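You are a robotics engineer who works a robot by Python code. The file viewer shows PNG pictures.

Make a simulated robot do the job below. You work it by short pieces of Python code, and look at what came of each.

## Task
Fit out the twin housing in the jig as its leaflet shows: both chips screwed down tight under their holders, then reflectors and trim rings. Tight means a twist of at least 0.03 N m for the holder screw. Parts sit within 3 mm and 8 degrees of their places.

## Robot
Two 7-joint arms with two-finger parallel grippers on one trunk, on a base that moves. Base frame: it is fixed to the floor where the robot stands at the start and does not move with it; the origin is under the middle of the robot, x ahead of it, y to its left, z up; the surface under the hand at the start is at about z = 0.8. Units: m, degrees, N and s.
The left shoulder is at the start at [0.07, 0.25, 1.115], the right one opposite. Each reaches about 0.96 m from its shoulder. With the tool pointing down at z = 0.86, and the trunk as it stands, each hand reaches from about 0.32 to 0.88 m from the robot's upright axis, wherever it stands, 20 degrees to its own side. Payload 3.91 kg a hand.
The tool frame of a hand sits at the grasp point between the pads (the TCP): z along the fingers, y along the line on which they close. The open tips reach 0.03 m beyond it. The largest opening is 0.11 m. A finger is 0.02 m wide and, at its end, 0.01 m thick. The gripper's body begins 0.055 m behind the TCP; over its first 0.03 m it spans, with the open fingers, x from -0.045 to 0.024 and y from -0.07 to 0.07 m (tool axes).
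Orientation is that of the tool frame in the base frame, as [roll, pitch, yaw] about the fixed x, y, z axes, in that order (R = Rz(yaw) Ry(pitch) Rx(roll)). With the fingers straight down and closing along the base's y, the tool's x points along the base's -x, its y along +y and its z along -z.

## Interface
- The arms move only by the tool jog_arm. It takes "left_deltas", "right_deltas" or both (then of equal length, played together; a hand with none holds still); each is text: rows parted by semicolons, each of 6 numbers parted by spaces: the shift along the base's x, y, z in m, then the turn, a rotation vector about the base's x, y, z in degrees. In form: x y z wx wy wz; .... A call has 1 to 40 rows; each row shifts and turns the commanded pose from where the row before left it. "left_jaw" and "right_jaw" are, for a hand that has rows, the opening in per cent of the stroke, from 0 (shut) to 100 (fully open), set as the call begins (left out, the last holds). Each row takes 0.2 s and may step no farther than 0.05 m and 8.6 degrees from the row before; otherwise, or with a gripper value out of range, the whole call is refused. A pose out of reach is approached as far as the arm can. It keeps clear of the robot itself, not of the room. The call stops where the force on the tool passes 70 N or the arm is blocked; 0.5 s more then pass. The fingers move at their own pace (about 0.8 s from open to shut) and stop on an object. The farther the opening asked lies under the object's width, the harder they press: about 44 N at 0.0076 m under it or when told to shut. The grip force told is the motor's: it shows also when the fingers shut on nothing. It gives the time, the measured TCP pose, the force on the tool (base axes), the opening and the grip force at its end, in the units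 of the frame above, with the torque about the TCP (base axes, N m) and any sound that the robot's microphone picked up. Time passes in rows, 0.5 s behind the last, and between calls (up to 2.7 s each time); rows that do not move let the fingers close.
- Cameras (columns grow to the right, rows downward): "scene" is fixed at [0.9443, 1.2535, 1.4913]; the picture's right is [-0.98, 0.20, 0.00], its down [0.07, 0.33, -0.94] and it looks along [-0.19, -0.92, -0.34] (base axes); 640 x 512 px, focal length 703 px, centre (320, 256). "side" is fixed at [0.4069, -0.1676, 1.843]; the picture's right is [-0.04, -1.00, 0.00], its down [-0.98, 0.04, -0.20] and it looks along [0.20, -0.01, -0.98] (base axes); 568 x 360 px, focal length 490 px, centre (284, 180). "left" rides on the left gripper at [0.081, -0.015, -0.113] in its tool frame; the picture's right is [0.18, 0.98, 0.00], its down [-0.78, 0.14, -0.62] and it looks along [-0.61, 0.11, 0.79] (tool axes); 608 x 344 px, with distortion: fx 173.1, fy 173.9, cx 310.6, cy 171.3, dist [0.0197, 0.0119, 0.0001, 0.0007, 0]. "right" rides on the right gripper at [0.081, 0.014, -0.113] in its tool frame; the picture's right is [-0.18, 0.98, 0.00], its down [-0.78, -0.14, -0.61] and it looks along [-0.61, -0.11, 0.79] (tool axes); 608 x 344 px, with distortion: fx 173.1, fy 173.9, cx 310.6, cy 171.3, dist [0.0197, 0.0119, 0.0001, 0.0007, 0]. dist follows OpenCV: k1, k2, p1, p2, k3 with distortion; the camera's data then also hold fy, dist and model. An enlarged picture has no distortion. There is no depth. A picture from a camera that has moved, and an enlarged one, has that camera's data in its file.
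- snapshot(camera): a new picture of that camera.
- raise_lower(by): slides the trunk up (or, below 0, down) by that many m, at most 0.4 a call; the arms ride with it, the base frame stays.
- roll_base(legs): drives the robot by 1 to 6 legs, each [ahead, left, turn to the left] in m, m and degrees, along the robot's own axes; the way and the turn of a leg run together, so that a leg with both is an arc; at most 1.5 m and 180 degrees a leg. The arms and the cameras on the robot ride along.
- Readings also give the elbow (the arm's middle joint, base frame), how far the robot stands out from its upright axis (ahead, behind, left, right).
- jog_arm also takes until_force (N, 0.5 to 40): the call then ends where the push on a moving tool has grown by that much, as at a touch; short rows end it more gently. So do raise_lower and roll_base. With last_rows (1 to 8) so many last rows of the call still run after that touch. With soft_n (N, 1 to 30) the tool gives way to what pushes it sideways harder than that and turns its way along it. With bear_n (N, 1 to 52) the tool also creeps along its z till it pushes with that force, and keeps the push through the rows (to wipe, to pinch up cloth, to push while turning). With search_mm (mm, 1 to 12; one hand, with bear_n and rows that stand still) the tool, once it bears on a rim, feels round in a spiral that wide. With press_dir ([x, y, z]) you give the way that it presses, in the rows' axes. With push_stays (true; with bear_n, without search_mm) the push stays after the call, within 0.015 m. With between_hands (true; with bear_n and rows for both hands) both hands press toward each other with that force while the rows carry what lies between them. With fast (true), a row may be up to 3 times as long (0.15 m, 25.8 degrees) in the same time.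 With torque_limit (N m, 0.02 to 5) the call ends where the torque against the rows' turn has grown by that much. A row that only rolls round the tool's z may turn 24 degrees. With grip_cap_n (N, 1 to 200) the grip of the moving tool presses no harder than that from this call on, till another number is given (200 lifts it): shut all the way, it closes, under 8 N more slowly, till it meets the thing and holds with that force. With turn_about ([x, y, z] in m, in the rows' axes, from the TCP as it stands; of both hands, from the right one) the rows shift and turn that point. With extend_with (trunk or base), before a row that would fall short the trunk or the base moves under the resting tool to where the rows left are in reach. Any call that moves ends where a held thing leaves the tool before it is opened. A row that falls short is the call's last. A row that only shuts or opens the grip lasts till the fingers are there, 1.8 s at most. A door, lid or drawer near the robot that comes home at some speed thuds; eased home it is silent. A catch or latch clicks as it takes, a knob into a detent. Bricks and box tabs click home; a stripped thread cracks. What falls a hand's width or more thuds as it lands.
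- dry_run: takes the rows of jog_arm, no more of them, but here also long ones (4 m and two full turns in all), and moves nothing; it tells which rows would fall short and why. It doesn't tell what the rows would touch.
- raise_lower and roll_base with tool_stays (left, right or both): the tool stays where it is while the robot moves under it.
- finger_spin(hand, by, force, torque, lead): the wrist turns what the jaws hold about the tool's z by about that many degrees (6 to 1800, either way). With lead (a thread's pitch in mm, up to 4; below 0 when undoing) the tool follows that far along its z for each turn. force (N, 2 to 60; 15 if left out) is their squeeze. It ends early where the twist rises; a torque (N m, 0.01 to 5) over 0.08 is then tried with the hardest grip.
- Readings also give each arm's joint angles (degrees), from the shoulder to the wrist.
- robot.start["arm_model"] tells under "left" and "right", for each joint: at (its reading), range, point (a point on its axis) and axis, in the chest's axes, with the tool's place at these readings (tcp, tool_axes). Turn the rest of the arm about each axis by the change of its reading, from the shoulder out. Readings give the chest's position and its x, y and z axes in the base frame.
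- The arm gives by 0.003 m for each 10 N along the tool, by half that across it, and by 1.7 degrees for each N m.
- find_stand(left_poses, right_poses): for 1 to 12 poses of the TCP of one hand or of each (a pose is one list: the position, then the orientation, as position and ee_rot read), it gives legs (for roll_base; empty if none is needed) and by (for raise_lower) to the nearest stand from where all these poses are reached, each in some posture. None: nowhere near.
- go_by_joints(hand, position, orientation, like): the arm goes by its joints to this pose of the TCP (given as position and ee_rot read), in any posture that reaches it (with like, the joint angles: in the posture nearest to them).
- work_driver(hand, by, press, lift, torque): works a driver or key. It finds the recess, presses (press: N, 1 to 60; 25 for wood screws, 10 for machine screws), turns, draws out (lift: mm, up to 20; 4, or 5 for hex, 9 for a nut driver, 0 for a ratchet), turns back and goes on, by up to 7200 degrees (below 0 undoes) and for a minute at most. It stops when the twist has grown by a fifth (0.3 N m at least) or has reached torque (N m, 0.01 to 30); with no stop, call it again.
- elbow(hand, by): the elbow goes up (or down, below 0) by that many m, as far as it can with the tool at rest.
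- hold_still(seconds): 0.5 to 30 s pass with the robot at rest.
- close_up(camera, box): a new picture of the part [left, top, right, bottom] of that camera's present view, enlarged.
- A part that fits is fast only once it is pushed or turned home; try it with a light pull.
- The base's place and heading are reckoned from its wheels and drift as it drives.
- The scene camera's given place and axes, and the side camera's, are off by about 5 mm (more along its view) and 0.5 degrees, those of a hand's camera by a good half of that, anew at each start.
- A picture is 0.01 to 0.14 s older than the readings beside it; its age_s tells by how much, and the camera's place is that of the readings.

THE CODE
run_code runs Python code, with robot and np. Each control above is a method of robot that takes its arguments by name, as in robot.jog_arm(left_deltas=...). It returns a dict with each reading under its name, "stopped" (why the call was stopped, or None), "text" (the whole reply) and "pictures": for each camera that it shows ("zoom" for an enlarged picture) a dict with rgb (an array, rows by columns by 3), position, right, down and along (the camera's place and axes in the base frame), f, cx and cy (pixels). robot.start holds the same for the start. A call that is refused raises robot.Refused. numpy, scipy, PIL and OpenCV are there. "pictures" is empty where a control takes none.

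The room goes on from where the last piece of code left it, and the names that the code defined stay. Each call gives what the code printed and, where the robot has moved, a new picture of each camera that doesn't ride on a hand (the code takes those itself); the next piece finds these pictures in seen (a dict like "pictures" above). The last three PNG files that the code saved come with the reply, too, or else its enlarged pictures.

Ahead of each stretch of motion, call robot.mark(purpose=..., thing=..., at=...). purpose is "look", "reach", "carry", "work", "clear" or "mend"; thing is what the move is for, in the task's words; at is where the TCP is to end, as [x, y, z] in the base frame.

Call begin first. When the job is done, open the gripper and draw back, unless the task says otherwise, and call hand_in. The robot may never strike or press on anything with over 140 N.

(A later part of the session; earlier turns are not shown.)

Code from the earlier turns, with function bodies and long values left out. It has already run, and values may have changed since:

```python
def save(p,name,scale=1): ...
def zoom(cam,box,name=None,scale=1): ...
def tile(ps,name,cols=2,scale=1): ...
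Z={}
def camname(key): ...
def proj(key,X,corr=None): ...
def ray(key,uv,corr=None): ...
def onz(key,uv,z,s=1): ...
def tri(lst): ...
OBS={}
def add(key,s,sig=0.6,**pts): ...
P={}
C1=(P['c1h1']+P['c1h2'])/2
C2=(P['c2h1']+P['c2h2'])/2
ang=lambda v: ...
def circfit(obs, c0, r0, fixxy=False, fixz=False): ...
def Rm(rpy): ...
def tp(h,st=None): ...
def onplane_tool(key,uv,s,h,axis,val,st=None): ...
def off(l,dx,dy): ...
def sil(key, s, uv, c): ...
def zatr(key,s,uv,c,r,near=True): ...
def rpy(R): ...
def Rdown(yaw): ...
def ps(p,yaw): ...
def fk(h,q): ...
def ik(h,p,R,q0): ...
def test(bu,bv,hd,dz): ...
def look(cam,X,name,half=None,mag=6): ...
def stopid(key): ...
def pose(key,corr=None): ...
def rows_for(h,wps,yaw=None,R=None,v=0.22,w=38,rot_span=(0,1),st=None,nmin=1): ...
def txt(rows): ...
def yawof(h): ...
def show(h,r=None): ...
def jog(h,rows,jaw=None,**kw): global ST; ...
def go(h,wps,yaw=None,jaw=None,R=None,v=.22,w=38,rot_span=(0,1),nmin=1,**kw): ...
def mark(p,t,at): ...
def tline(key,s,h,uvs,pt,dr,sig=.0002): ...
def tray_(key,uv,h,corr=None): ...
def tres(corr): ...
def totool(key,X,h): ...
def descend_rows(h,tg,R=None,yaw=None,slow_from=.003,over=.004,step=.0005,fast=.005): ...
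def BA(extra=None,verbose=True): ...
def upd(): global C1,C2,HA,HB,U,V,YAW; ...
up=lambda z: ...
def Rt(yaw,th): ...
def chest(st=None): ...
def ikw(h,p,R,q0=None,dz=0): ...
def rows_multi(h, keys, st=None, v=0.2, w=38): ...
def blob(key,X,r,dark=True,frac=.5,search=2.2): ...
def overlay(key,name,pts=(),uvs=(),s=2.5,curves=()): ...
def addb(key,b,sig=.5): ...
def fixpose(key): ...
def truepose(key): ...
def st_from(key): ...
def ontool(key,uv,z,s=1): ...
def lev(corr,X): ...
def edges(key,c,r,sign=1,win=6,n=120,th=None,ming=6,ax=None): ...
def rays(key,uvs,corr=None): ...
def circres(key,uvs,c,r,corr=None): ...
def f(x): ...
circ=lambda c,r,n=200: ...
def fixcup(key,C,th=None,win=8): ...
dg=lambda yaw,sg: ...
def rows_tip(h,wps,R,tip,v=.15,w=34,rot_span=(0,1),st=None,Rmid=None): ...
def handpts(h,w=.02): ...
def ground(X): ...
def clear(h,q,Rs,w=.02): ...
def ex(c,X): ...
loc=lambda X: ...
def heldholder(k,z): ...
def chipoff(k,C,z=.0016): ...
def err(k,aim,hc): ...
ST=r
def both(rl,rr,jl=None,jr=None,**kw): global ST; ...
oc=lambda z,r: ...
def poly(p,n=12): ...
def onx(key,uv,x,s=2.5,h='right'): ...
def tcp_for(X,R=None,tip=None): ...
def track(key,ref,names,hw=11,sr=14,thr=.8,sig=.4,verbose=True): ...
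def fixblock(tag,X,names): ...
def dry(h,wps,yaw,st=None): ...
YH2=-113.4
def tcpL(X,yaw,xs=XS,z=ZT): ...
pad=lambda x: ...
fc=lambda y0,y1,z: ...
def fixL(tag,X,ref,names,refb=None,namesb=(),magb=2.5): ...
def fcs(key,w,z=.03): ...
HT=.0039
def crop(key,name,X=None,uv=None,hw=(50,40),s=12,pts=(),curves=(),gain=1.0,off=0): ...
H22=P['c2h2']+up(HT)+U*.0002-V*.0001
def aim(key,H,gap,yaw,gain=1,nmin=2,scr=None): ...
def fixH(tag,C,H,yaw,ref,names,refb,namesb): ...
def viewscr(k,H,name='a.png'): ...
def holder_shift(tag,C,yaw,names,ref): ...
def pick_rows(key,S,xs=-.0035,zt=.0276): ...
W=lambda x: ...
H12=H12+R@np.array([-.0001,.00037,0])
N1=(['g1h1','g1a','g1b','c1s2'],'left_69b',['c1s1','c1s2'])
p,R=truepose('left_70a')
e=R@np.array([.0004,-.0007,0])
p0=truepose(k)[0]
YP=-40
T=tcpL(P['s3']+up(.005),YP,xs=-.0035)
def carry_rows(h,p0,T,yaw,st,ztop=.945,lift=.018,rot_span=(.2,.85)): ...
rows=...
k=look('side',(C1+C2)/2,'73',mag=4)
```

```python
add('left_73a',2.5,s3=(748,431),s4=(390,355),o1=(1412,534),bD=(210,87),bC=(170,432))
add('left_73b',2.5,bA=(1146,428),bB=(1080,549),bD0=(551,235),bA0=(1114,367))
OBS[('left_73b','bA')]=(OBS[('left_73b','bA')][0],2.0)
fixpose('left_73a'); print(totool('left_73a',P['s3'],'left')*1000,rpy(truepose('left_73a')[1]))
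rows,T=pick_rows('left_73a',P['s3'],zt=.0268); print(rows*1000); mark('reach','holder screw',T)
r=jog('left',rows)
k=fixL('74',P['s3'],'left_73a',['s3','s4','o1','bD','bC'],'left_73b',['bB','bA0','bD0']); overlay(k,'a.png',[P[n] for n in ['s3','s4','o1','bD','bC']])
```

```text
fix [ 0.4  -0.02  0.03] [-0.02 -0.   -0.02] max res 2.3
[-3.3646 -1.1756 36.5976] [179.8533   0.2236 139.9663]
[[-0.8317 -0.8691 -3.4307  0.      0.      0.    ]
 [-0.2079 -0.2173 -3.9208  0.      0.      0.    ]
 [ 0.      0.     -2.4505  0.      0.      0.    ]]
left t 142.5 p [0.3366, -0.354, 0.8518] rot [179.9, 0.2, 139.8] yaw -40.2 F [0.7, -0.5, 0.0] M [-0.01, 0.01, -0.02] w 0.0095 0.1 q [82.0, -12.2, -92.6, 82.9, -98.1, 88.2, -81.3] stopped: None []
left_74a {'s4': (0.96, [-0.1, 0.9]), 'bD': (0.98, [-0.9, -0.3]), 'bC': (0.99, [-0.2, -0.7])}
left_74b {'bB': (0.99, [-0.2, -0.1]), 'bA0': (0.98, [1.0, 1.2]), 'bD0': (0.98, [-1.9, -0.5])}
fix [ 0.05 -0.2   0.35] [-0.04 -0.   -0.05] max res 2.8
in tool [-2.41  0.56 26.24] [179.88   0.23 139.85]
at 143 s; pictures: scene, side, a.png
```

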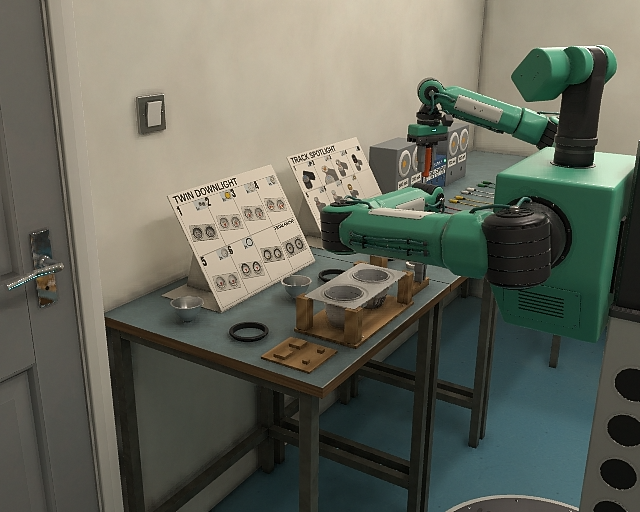

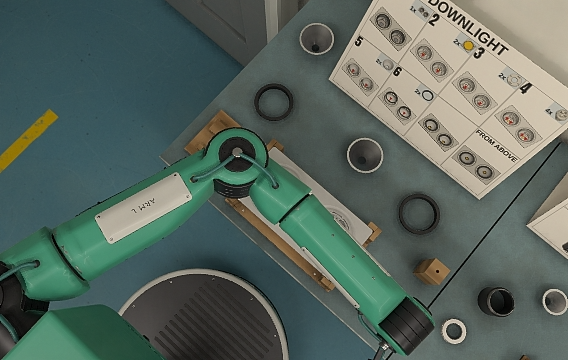

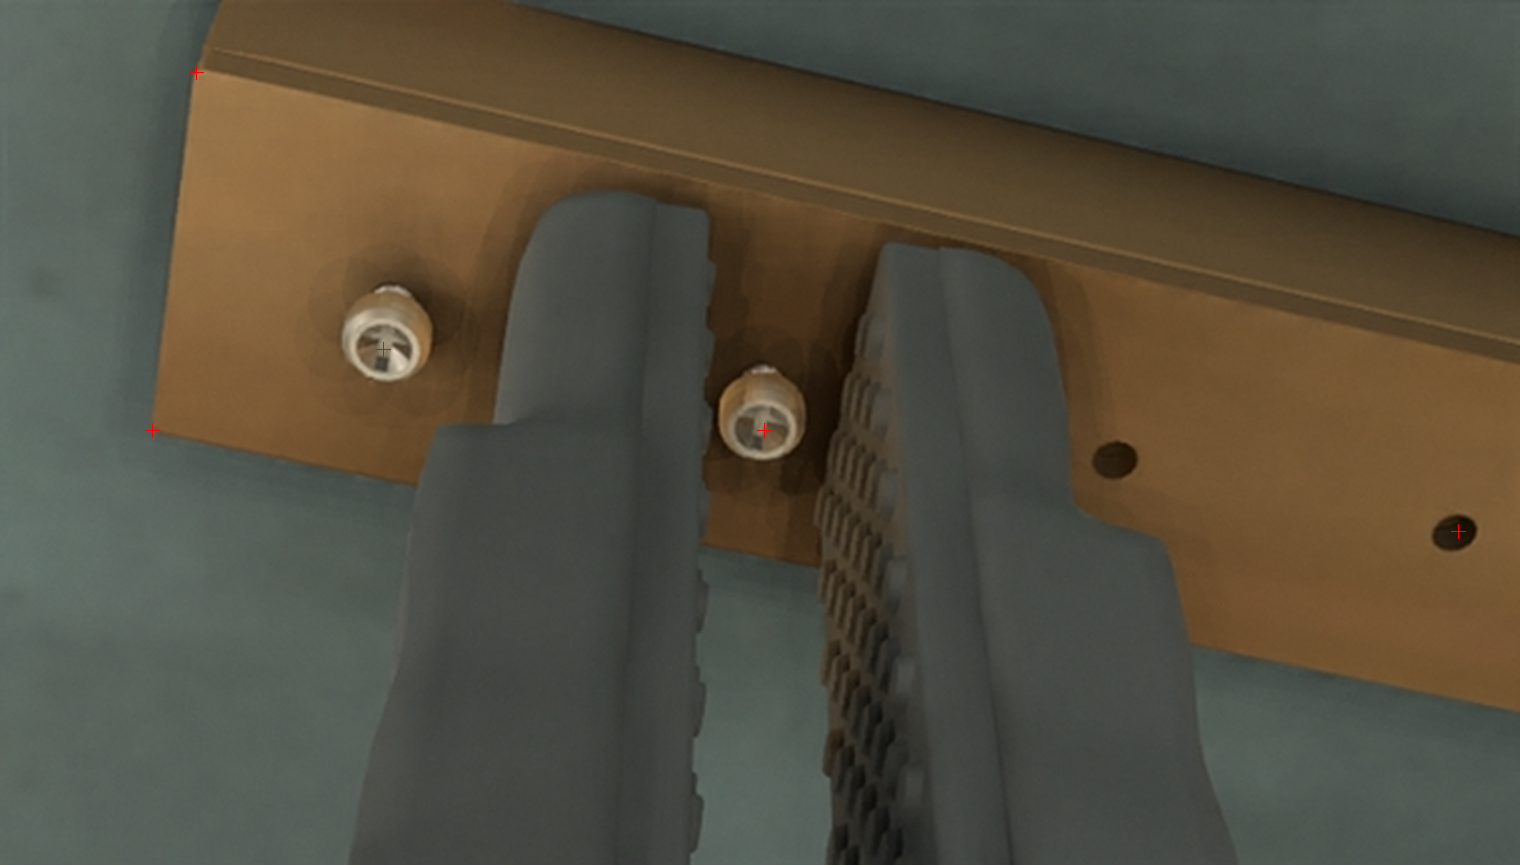

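```python
r=jog('left',np.array([[0]*6]*2),jaw=0,grip_cap_n=13)
k=fixL('75',P['s3'],'left_73a',['s4','o1','bD','bC'],'left_73b',['bB','bA0','bD0']); crop(k,'a.png',X=P['s3'],hw=(50,42),s=10,gain=1.5,pts=[P['s3']])
sp=totool(k,P['s3'],'left')
if .0046<=r['left_grip_width']<=.0056:
    SCR=np.array([sp[0]+.0005,.0002,sp[2]+.0066]); YH1=46.6
    H21=P['c2h1']+up(HT)
    p0=truepose(k)[0]; T=H21+up(.0045)-Rdown(YH1)@SCR
    mark('carry','holder screw',T-up(.006))
    rows=np.r_[[[0,0,.002,0,0,0],[0,0,.005,0,0,0]],carry_rows('left',p0+up(.007),T,YH1,{'left_position':p0+up(.007),'left_ee_rot':st_from(k)['left_ee_rot']},rot_span=(.04,.9))]
    d=robot.dry_run(left_deltas=txt(rows))['text']; print(len(rows),d[:300]); print(np.c_[(p0+np.cumsum(rows[:,:3],0)).round(3),np.cumsum(rows[:,5]).round()])
    if d.startswith('every'):
        r=jog('left',rows)
        k=look('left',H21,'76a',mag=6); k2=look('left',H21,'76b',mag=2)
        fixcup(k2,C2,th=YH1+np.arange(60,301,4),win=10)
        overlay(k,'b.png',[H21,H22+up(.004),P['g2a'],P['g2b'],P['c2s1'],P['c2s2']])
        print(((totool(k,H21,'left')-SCR)*1000).round(2)); viewscr(k,H21,'c.png')
```

```text
left t 143.3 p [0.3369, -0.3544, 0.8518] rot [179.9, 0.2, 139.8] yaw -40.2 F [-0.6, -0.1, -0.3] M [0.02, 0.01, 0.02] w 0.0051 9.3 q [81.9, -12.2, -92.6, 82.7, -98.1, 88.3, -81.5] stopped: None []
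left_75a {'s4': (0.95, [3.3, 1.4]), 'bD': (0.99, [1.6, -0.7]), 'bC': (0.99, [2.3, 0.2])}
left_75b {'bB': (0.99, [2.8, 0.4]), 'bA0': (0.99, [3.2, 0.8]), 'bD0': (0.98, [-0.8, -0.6])}
fix [-0.51 -0.38  1.43] [-0.03 -0.04 -0.  ] max res 2.9
in tool [-2.06  0.65 26.36] [179.8    0.27 139.89]
crop origin 257 131 s 10
18 every row is in reach
[[ 0.337 -0.355  0.853  0.   ]
 [ 0.337 -0.355  0.858  0.   ]
 [ 0.337 -0.355  0.868  0.   ]
 [ 0.337 -0.355  0.882  4.   ]
 [ 0.338 -0.354  0.9    9.   ]
 [ 0.343 -0.351  0.92  16.   ]
 [ 0.355 -0.343  0.937 23.   ]
 [ 0.372 -0.332  0.943 30.   ]
 [ 0.394 -0.318  0.948 38.   ]
 [ 0.417 -0.302  0.95  46.   ]
 [ 0.44  -0.288  0.949 55.   ]
 [ 0.463 -0.273  0.945 63.   ]
 [ 0.482 -0.26   0.94  70.   ]
 [ 0.496 -0.251  0.929 77.   ]
 [ 0.505 -0.245  0.91  84.   ]
 [ 0.506 -0.245  0.893 87.   ]
 [ 0.506 -0.244  0.879 87.   ]
 [ 0.507 -0.244  0.868 87.   ]]
left t 147.4 p [0.5068, -0.2439, 0.8686] rot [-179.9, -0.2, -133.5] yaw 46.5 F [0.4, -0.9, -0.1] M [0.0, 0.01, -0.01] w 0.0051 9.6 q [80.2, 16.3, -87.8, 105.0, -99.6, 91.6, -1.7] stopped: None []
fixcup [-0.3  -1.13  0.05] [ 0.01 -0.01 -0.  ] 61 0.09 C in tool [14.75 -1.34 41.42] [-179.88   -0.25 -133.51]
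[ 0.82 -1.51  4.49]
crop origin 281 157 s 10
crop origin 281 157 s 10
at 147 s; pictures: scene, side, a.png, b.png, c.png
```

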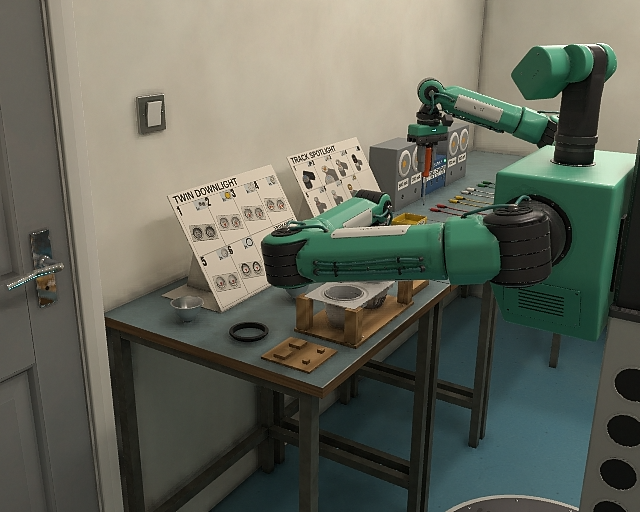

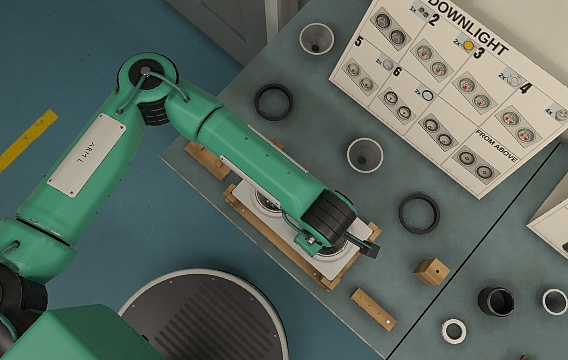

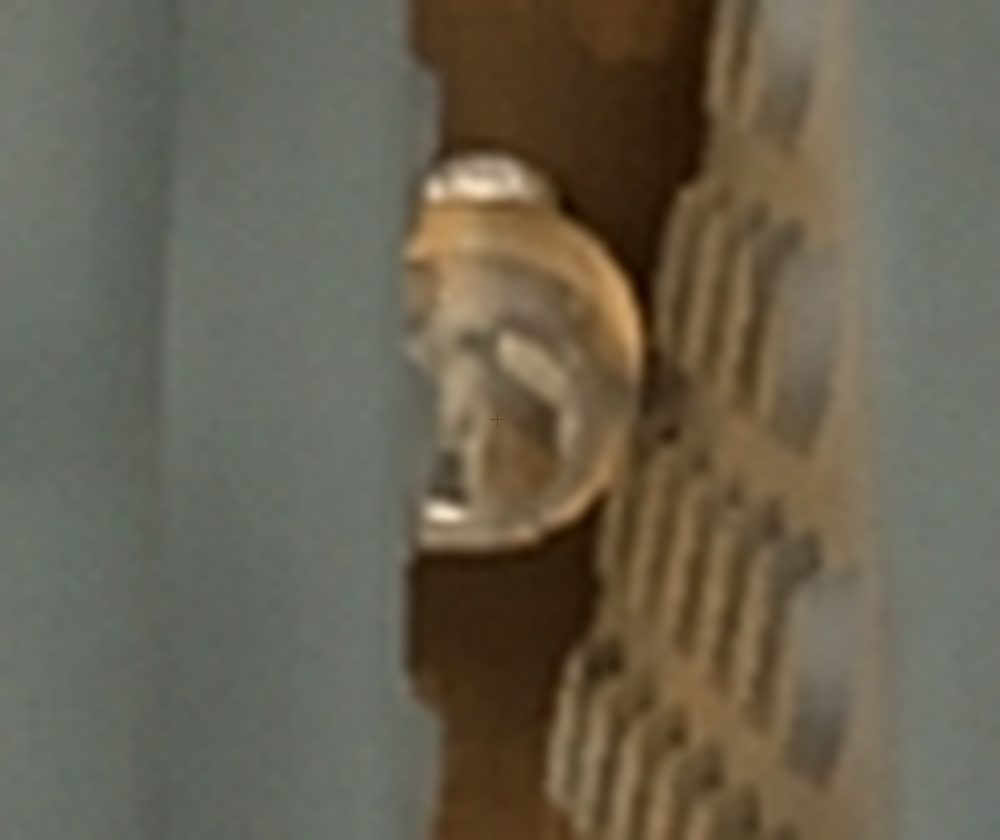

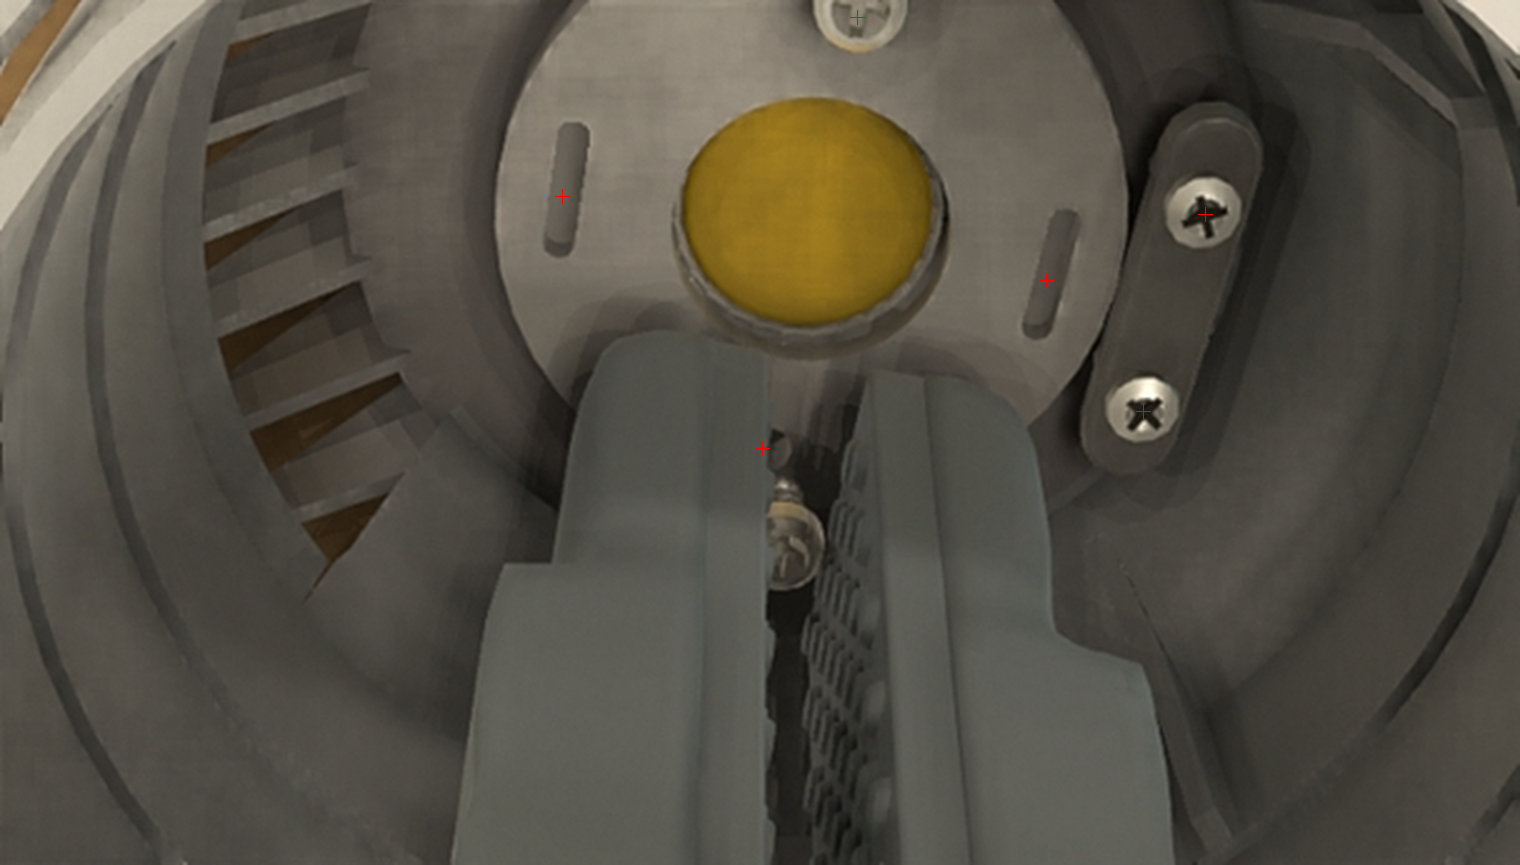

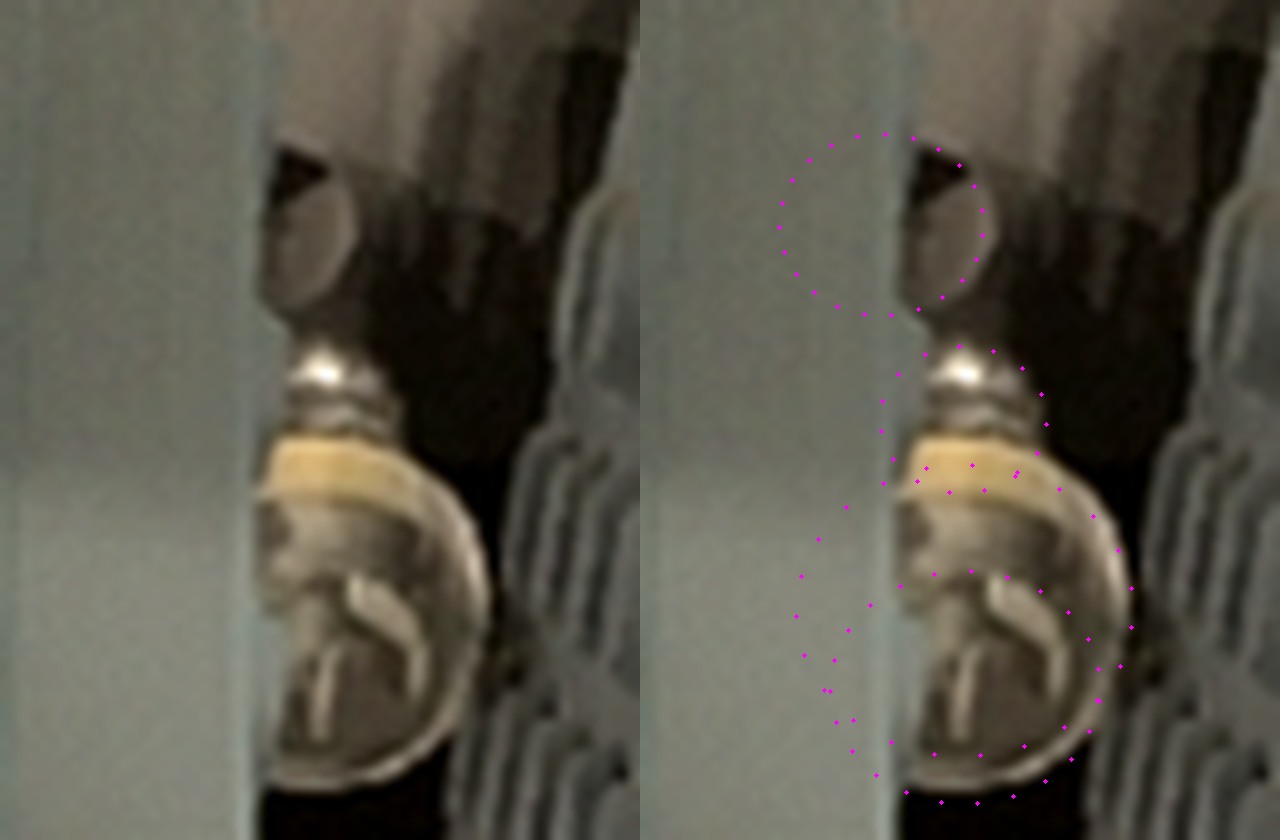

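```python
for n,uv in dict(g2d=(567,189),g2e=(1051,273)).items():
    P[n]=onz('left_76a',uv,H21[2],2.5); add('left_76a',2.5,**{n:uv})
for n,uv in dict(w2a=(1204,214),w2b=(1143,411)).items():
    P[n]=onz('left_76a',uv,P['c2s1'][2],2.5); add('left_76a',2.5,**{n:uv})
p,R=truepose('left_76a'); H21=H21+R@np.array([0,.00028,0])
e=R@np.array([.0007,-.0012,0])
rows=np.array([np.r_[e[:2]*.7,-.0012,0,0,0],np.r_[e[:2]*.3,-.0012,0,0,0]]+[[0,0,-z,0,0,0] for z in (.001,.0008,.0008,.0007,.0007)])
r=jog('left',rows,until_force=2.5)
N2=(['g2d','g2e','w2a','w2b'],'left_76b',[])
k=fixH('77',C2,H21,YH1,'left_76a',*N2); viewscr(k,H21)
```

```text
left t 149.2 p [0.5074, -0.245, 0.8619] rot [-179.7, -0.2, -133.6] yaw 46.4 F [-0.5, -0.7, 0.4] M [0.04, 0.0, 0.0] w 0.0052 9.5 q [79.8, 16.2, -88.1, 104.5, -100.1, 91.2, -2.1] stopped: None []
left_77a {'g2d': (0.97, [2.9, 5.5]), 'g2e': (0.95, [3.5, 4.9]), 'w2a': (0.99, [2.8, 10.8]), 'w2b': (0.99, [2.7, 10.2])}
left_77b {}
fixcup [-0.56 -1.58 -0.1 ] [-0.03  0.04 -0.03] 61 0.11 C in tool [13.98  0.14 35.64] [-179.8    -0.18 -133.51]
H in tool [-1.51  0.45 31.68] H-scr [ 0.05  0.25 -1.28]
crop origin 272 136 s 10
crop origin 272 136 s 10
at 149 s; pictures: scene, side, a.png
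```

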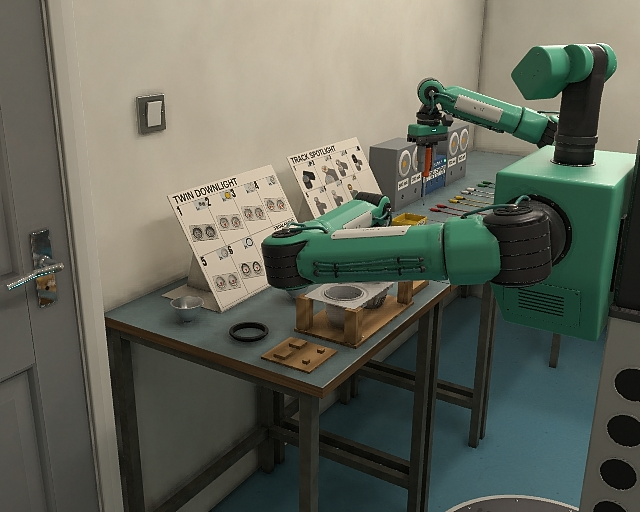

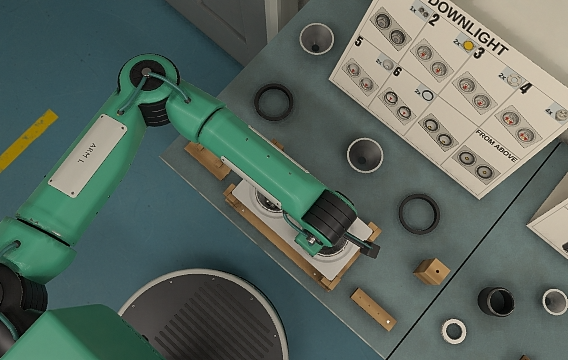

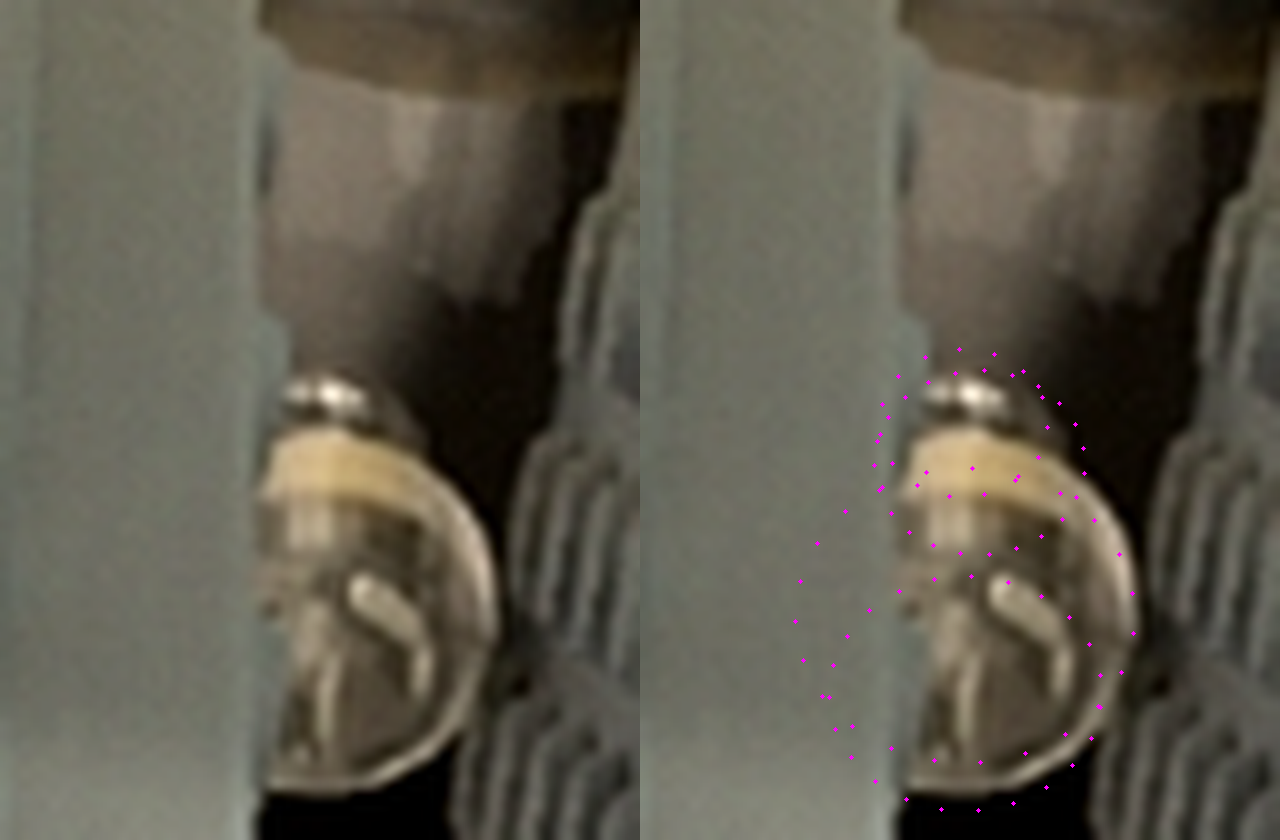

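```python
r=jog('left',np.array([[0,0,-.0009,0,0,0]]))
mark('clear','holder screw',tp('left')[0]+up(.07))
r=jog('left',np.array([[0,0,0,0,0,0],[0,0,.001,0,0,0]]),jaw=.0087)
k=fixH('78',C2,H21,YH1,'left_76a',*N2)
crop(k,'a.png',X=H21,hw=(50,42),s=10,gain=1.5,off=10,curves=[circ(H21+up(.0039),.0024,24)])
p0=truepose(k)[0]; YP=46.6; T=tcpL(P['s4']+up(.005),YP,xs=-.003)
rows=np.r_[[[0,0,.004,0,0,0]],carry_rows('left',p0+up(.004),T,YP,{'left_position':p0+up(.004),'left_ee_rot':st_from(k)['left_ee_rot']},lift=.015,rot_span=(.1,.95))]
print(len(rows),robot.dry_run(left_deltas=txt(rows))['text'][:300]); print(np.c_[(p0+np.cumsum(rows[:,:3],0)).round(3),np.cumsum(rows[:,5]).round()])
print(ST['right_position'],ST['right_elbow'])
```

```text
left t 149.7 p [0.5073, -0.245, 0.8619] rot [-179.8, -0.3, -133.6] yaw 46.4 F [-1.2, -0.1, 0.8] M [0.02, -0.01, 0.0] w 0.0051 9.3 q [79.7, 16.2, -88.2, 104.5, -100.2, 91.1, -2.1] stopped: None []
left t 150.3 p [0.5076, -0.2453, 0.862] rot [-179.8, -0.2, -133.6] yaw 46.4 F [0.2, -0.1, 0.0] M [-0.02, -0.02, 0.01] w 0.0078 0.0 q [79.7, 16.1, -88.1, 104.3, -100.1, 91.1, -2.2] stopped: None []
left_78a {'g2d': (0.97, [4.8, 6.5]), 'g2e': (0.97, [2.1, 10.3]), 'w2a': (0.98, [2.8, 9.6]), 'w2b': (0.97, [3.0, 8.4])}
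left_78b {}
fixcup [-0.62 -1.18 -1.34] [-0.03 -0.   -0.02] 60 0.12 C in tool [13.92  0.79 34.85] [-179.94   -0.22 -133.44]
H in tool [-1.57  1.08 30.88] H-scr [-0.01  0.88 -2.07]
crop origin 260 138 s 10
13 every row is in reach
[[ 0.507 -0.245  0.866  0.   ]
 [ 0.507 -0.245  0.881  0.   ]
 [ 0.506 -0.246  0.904  0.   ]
 [ 0.495 -0.253  0.932  0.   ]
 [ 0.474 -0.268  0.942  0.   ]
 [ 0.444 -0.289  0.948  0.   ]
 [ 0.411 -0.312  0.95   0.   ]
 [ 0.379 -0.335  0.947  0.   ]
 [ 0.349 -0.355  0.941  0.   ]
 [ 0.329 -0.369  0.927  0.   ]
 [ 0.321 -0.375  0.899  0.   ]
 [ 0.32  -0.375  0.877  0.   ]
 [ 0.32  -0.376  0.86   0.   ]]
[0.2471, -0.6074, 1.0814] [-0.0885, -0.4876, 1.1628]
at 150 s; pictures: scene, side, a.png
```

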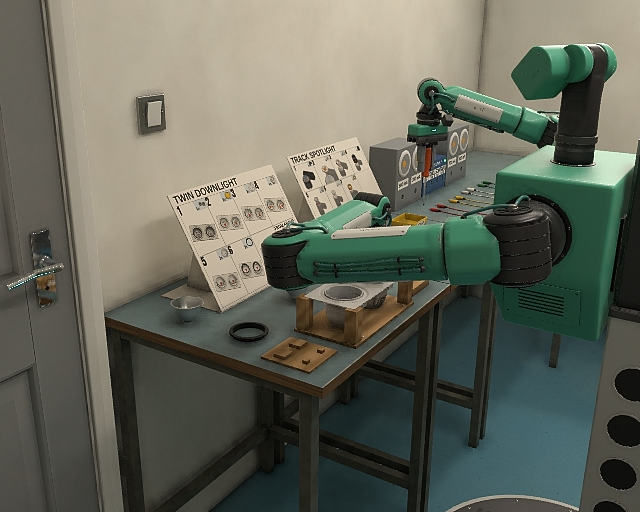

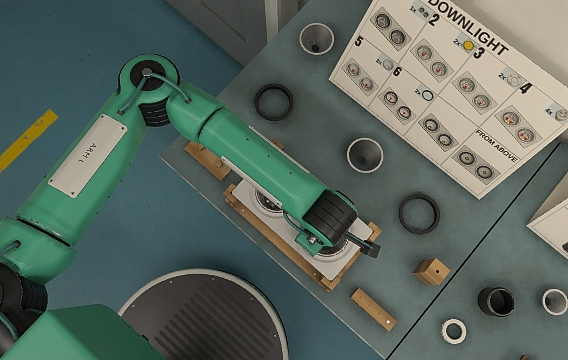

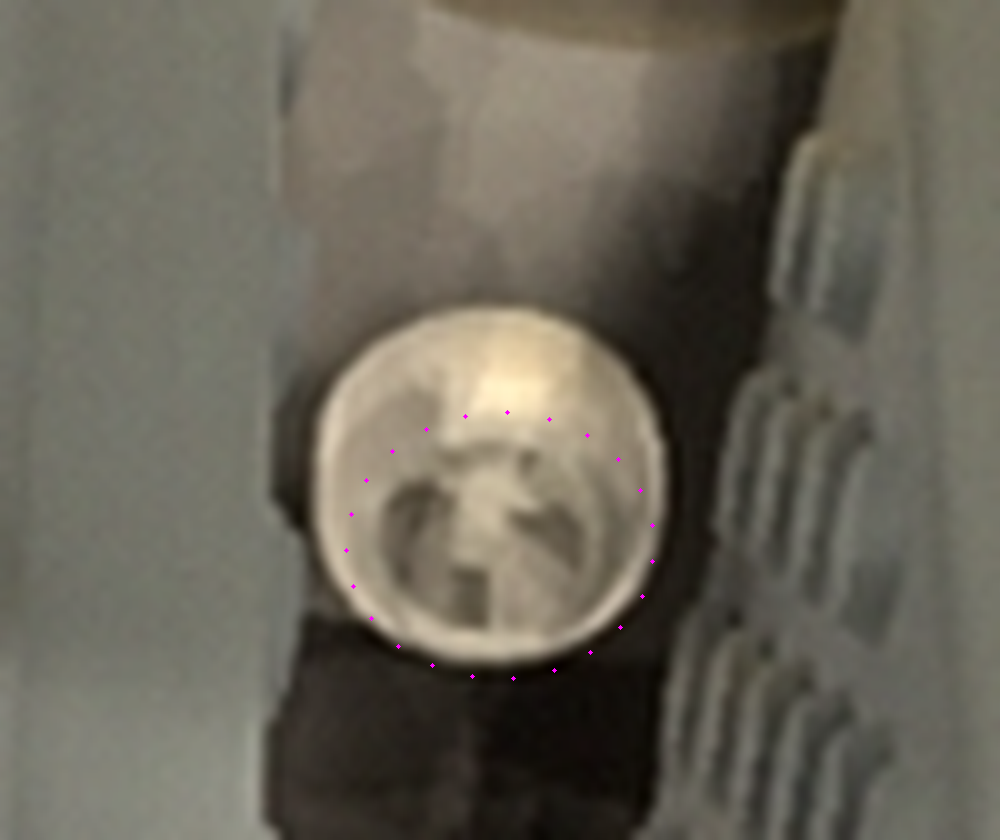

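```python
mark('reach','holder screw',T)
r=jog('left',rows,jaw=.011)
k=look('left',P['s4'],'79a',mag=6); overlay(k,'a.png',[P[n] for n in ['s4','o1','bA','bB','bC','bD','bD0']])
k=look('left',P['s4'],'79b',mag=2.5); overlay(k,'b.png',[P[n] for n in ['s4','o1','bA','bB','bA0','bB0','q6','bD','bD0','bC','db3','db5','db2','db4']])
```

```text
left t 153.3 p [0.3205, -0.3758, 0.8619] rot [-179.7, 0.3, -133.6] yaw 46.4 F [-0.7, -0.5, -0.4] M [0.01, 0.01, -0.03] w 0.0108 0.1 q [81.6, -16.3, -91.3, 77.2, -98.5, 89.4, 3.5] stopped: None []
at 153 s; pictures: scene, side, a.png, b.png
```

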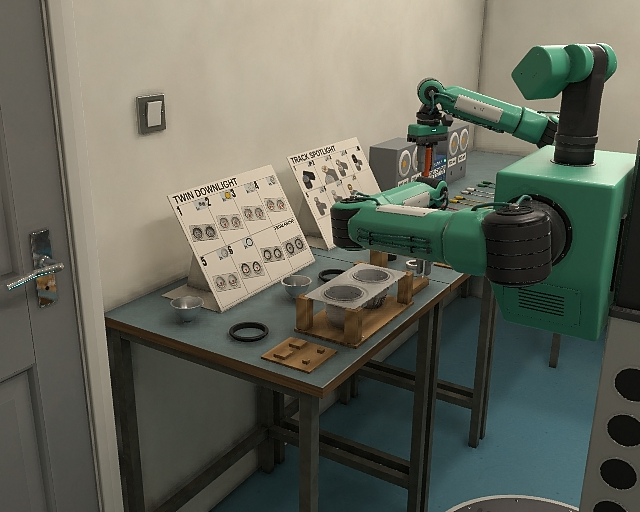

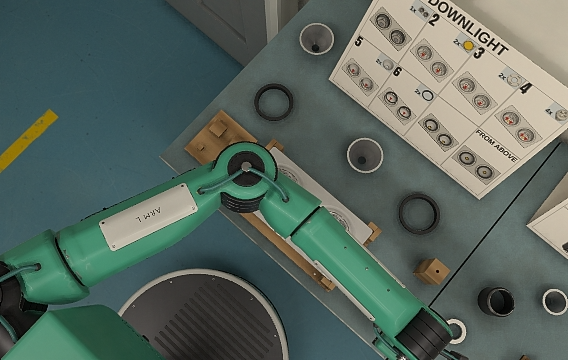

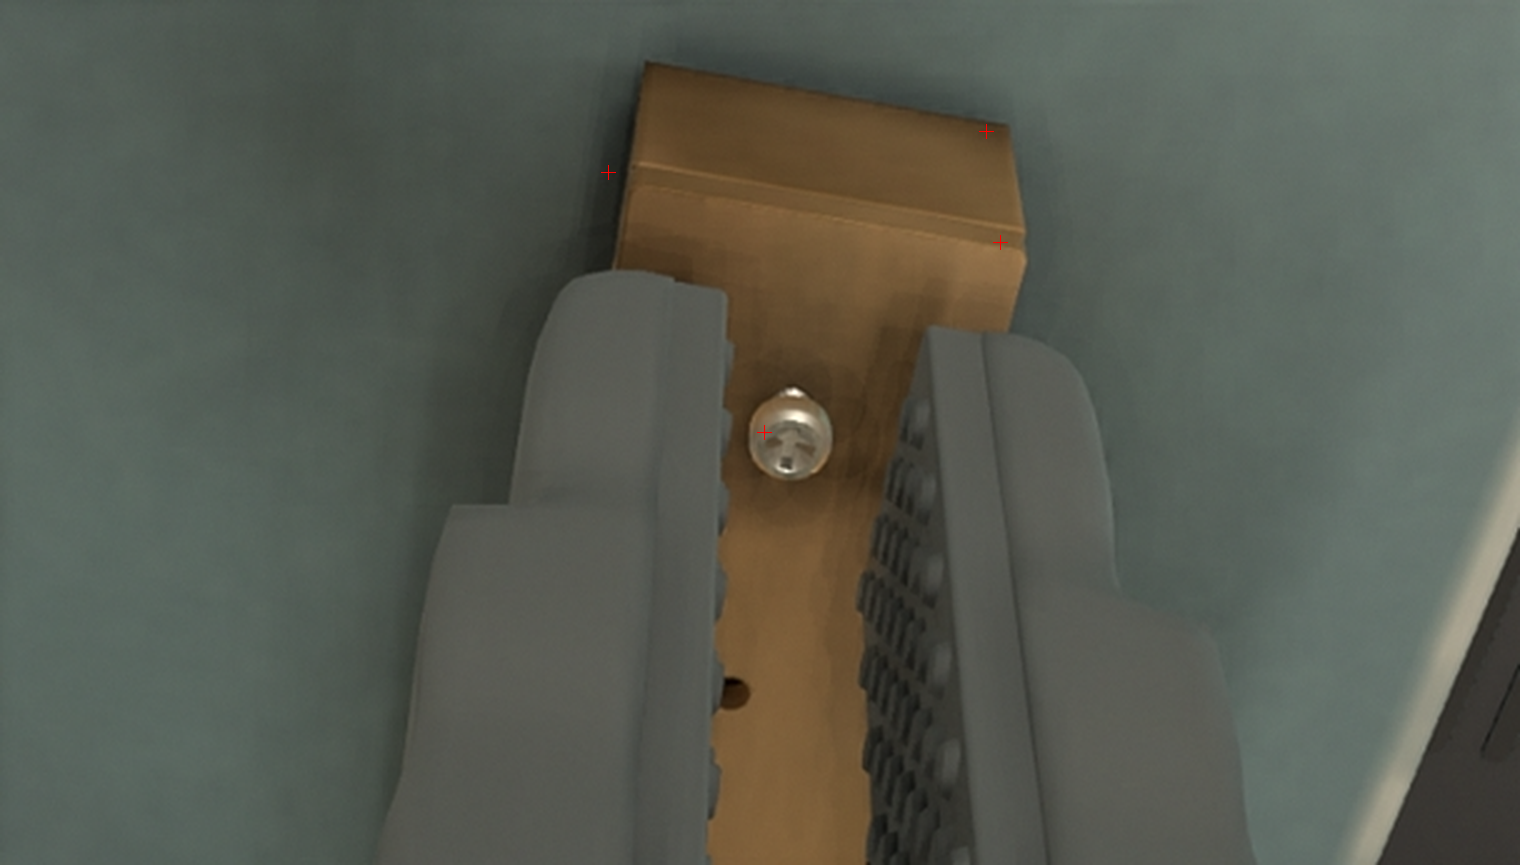

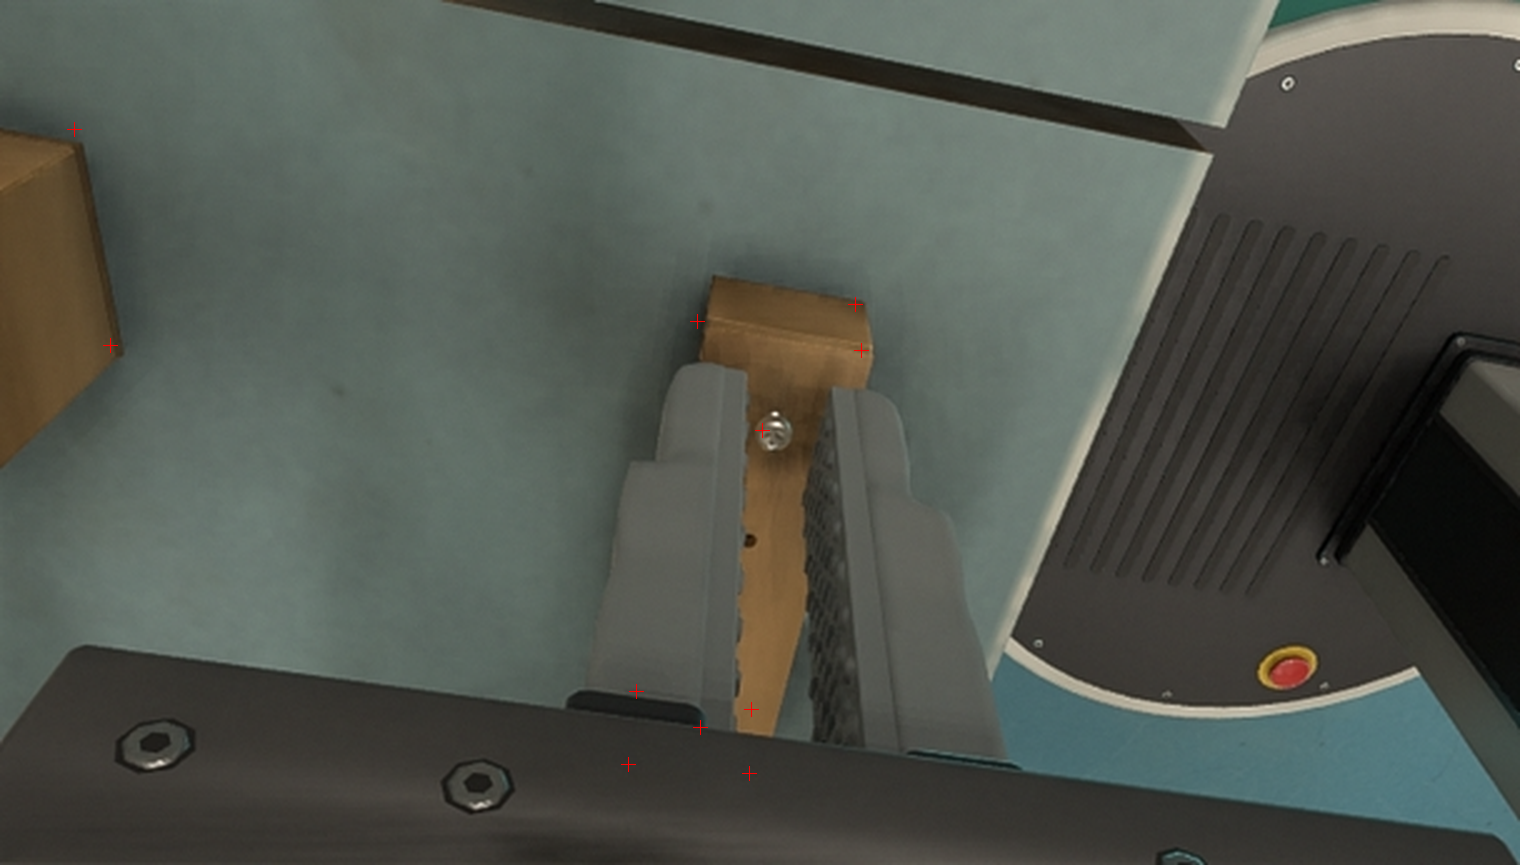

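```python
add('left_79a',2.5,s4=(790,448),bC=(631,186),bD=(1026,256))
add('left_79b',2.5,1.0,db5=(81,143),db4=(123,354))
fixpose('left_79a'); print(totool('left_79a',P['s4'],'left')*1000,rpy(truepose('left_79a')[1]))
rows,T=pick_rows('left_79a',P['s4'],xs=-.003,zt=.0268); print(rows*1000); mark('reach','holder screw',T)
r=jog('left',rows)
k=fixL('80',P['s4'],'left_79a',['s4','bD','bC'],'left_79b',['db4','db5']); overlay(k,'a.png',[P[n] for n in ['s4','bD','bC']])
k=look('scene',P['s4']+up(.01),'80',mag=6)
crop(k,'b.png',X=P['s4']+up(.003),hw=(70,55),s=8,pts=[P['s4'],P['bD']],curves=fcs('left_80a',.0054,.0302));
```

```text
fix [-1.29 -0.84  0.28] [ 0.05 -0.12  0.12] max res 2.5
[-3.5806  0.4444 36.4546] [-179.704     0.2987 -133.7105]
[[ 0.323   0.3895 -3.3781  0.      0.      0.    ]
 [ 0.0808  0.0974 -3.8607  0.      0.      0.    ]
 [ 0.      0.     -2.4129  0.      0.      0.    ]]
left t 154.2 p [0.3203, -0.3761, 0.8523] rot [-179.7, 0.3, -133.6] yaw 46.4 F [0.5, 0.0, 0.1] M [0.0, -0.03, 0.01] w 0.0108 0.1 q [81.0, -16.2, -92.0, 77.0, -99.0, 88.7, 3.4] stopped: None []
left_80a {'s4': (0.87, [3.6, 3.0]), 'bD': (0.85, [3.3, -12.1]), 'bC': (0.95, [4.0, -12.6])}
left_80b {'db4': (0.97, [1.4, 1.3])}
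fix [0.14 0.87 2.99] [ 0.12 -0.29  0.25] max res 22.1
in tool [-0.92  0.34 26.39] [-179.61    0.13 -134.03]
crop origin 249 218 s 8
at 154 s; pictures: scene, side, a.png, b.png
```

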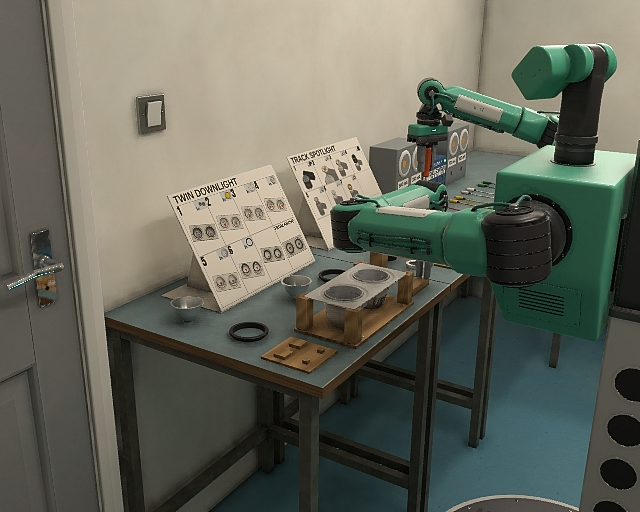

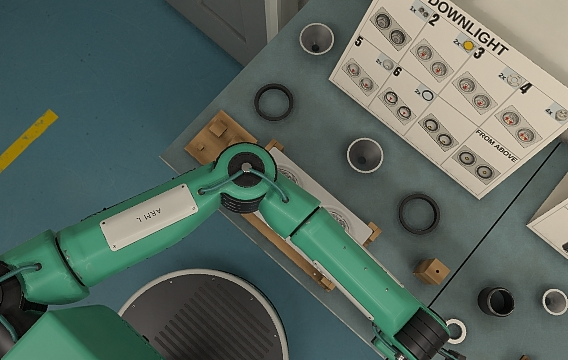

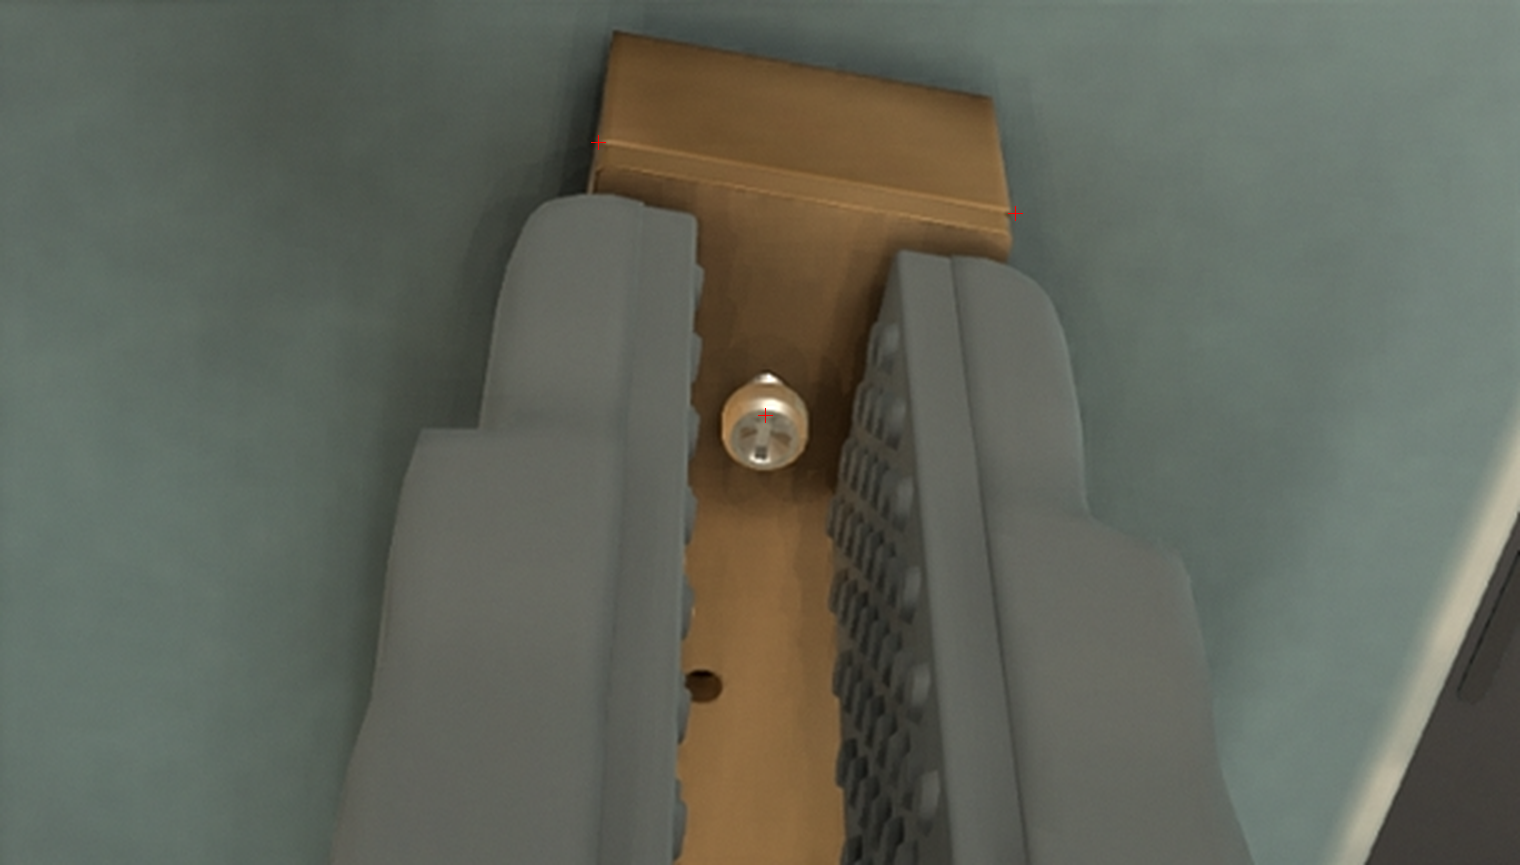

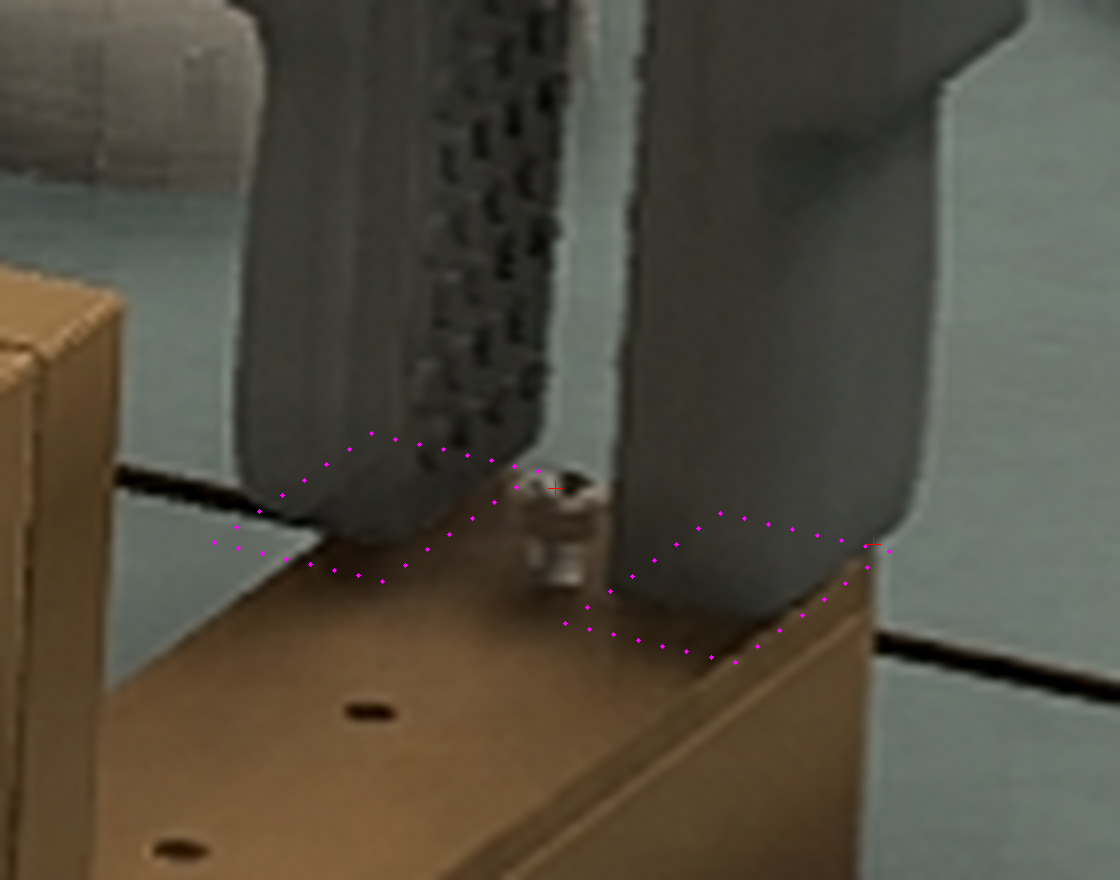

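```python
add('left_80a',2.5,s4=(764,438),bC=(597,168),bD=(1013,240)); fixpose('left_80a'); print(totool('left_80a',P['s4'],'left')*1000)
crop('scene_80','b.png',X=P['s4']+up(.003),hw=(70,55),s=8,pts=[P['s4'],P['bD']],curves=fcs('left_80a',.0054,.0302));
```

```text
fix [-0.27 -0.46  0.53] [ 0.02 -0.08  0.02] max res 2.6
[-3.2396  0.6678 27.6501]
crop origin 249 218 s 8
at 154 s; pictures: b.png
```

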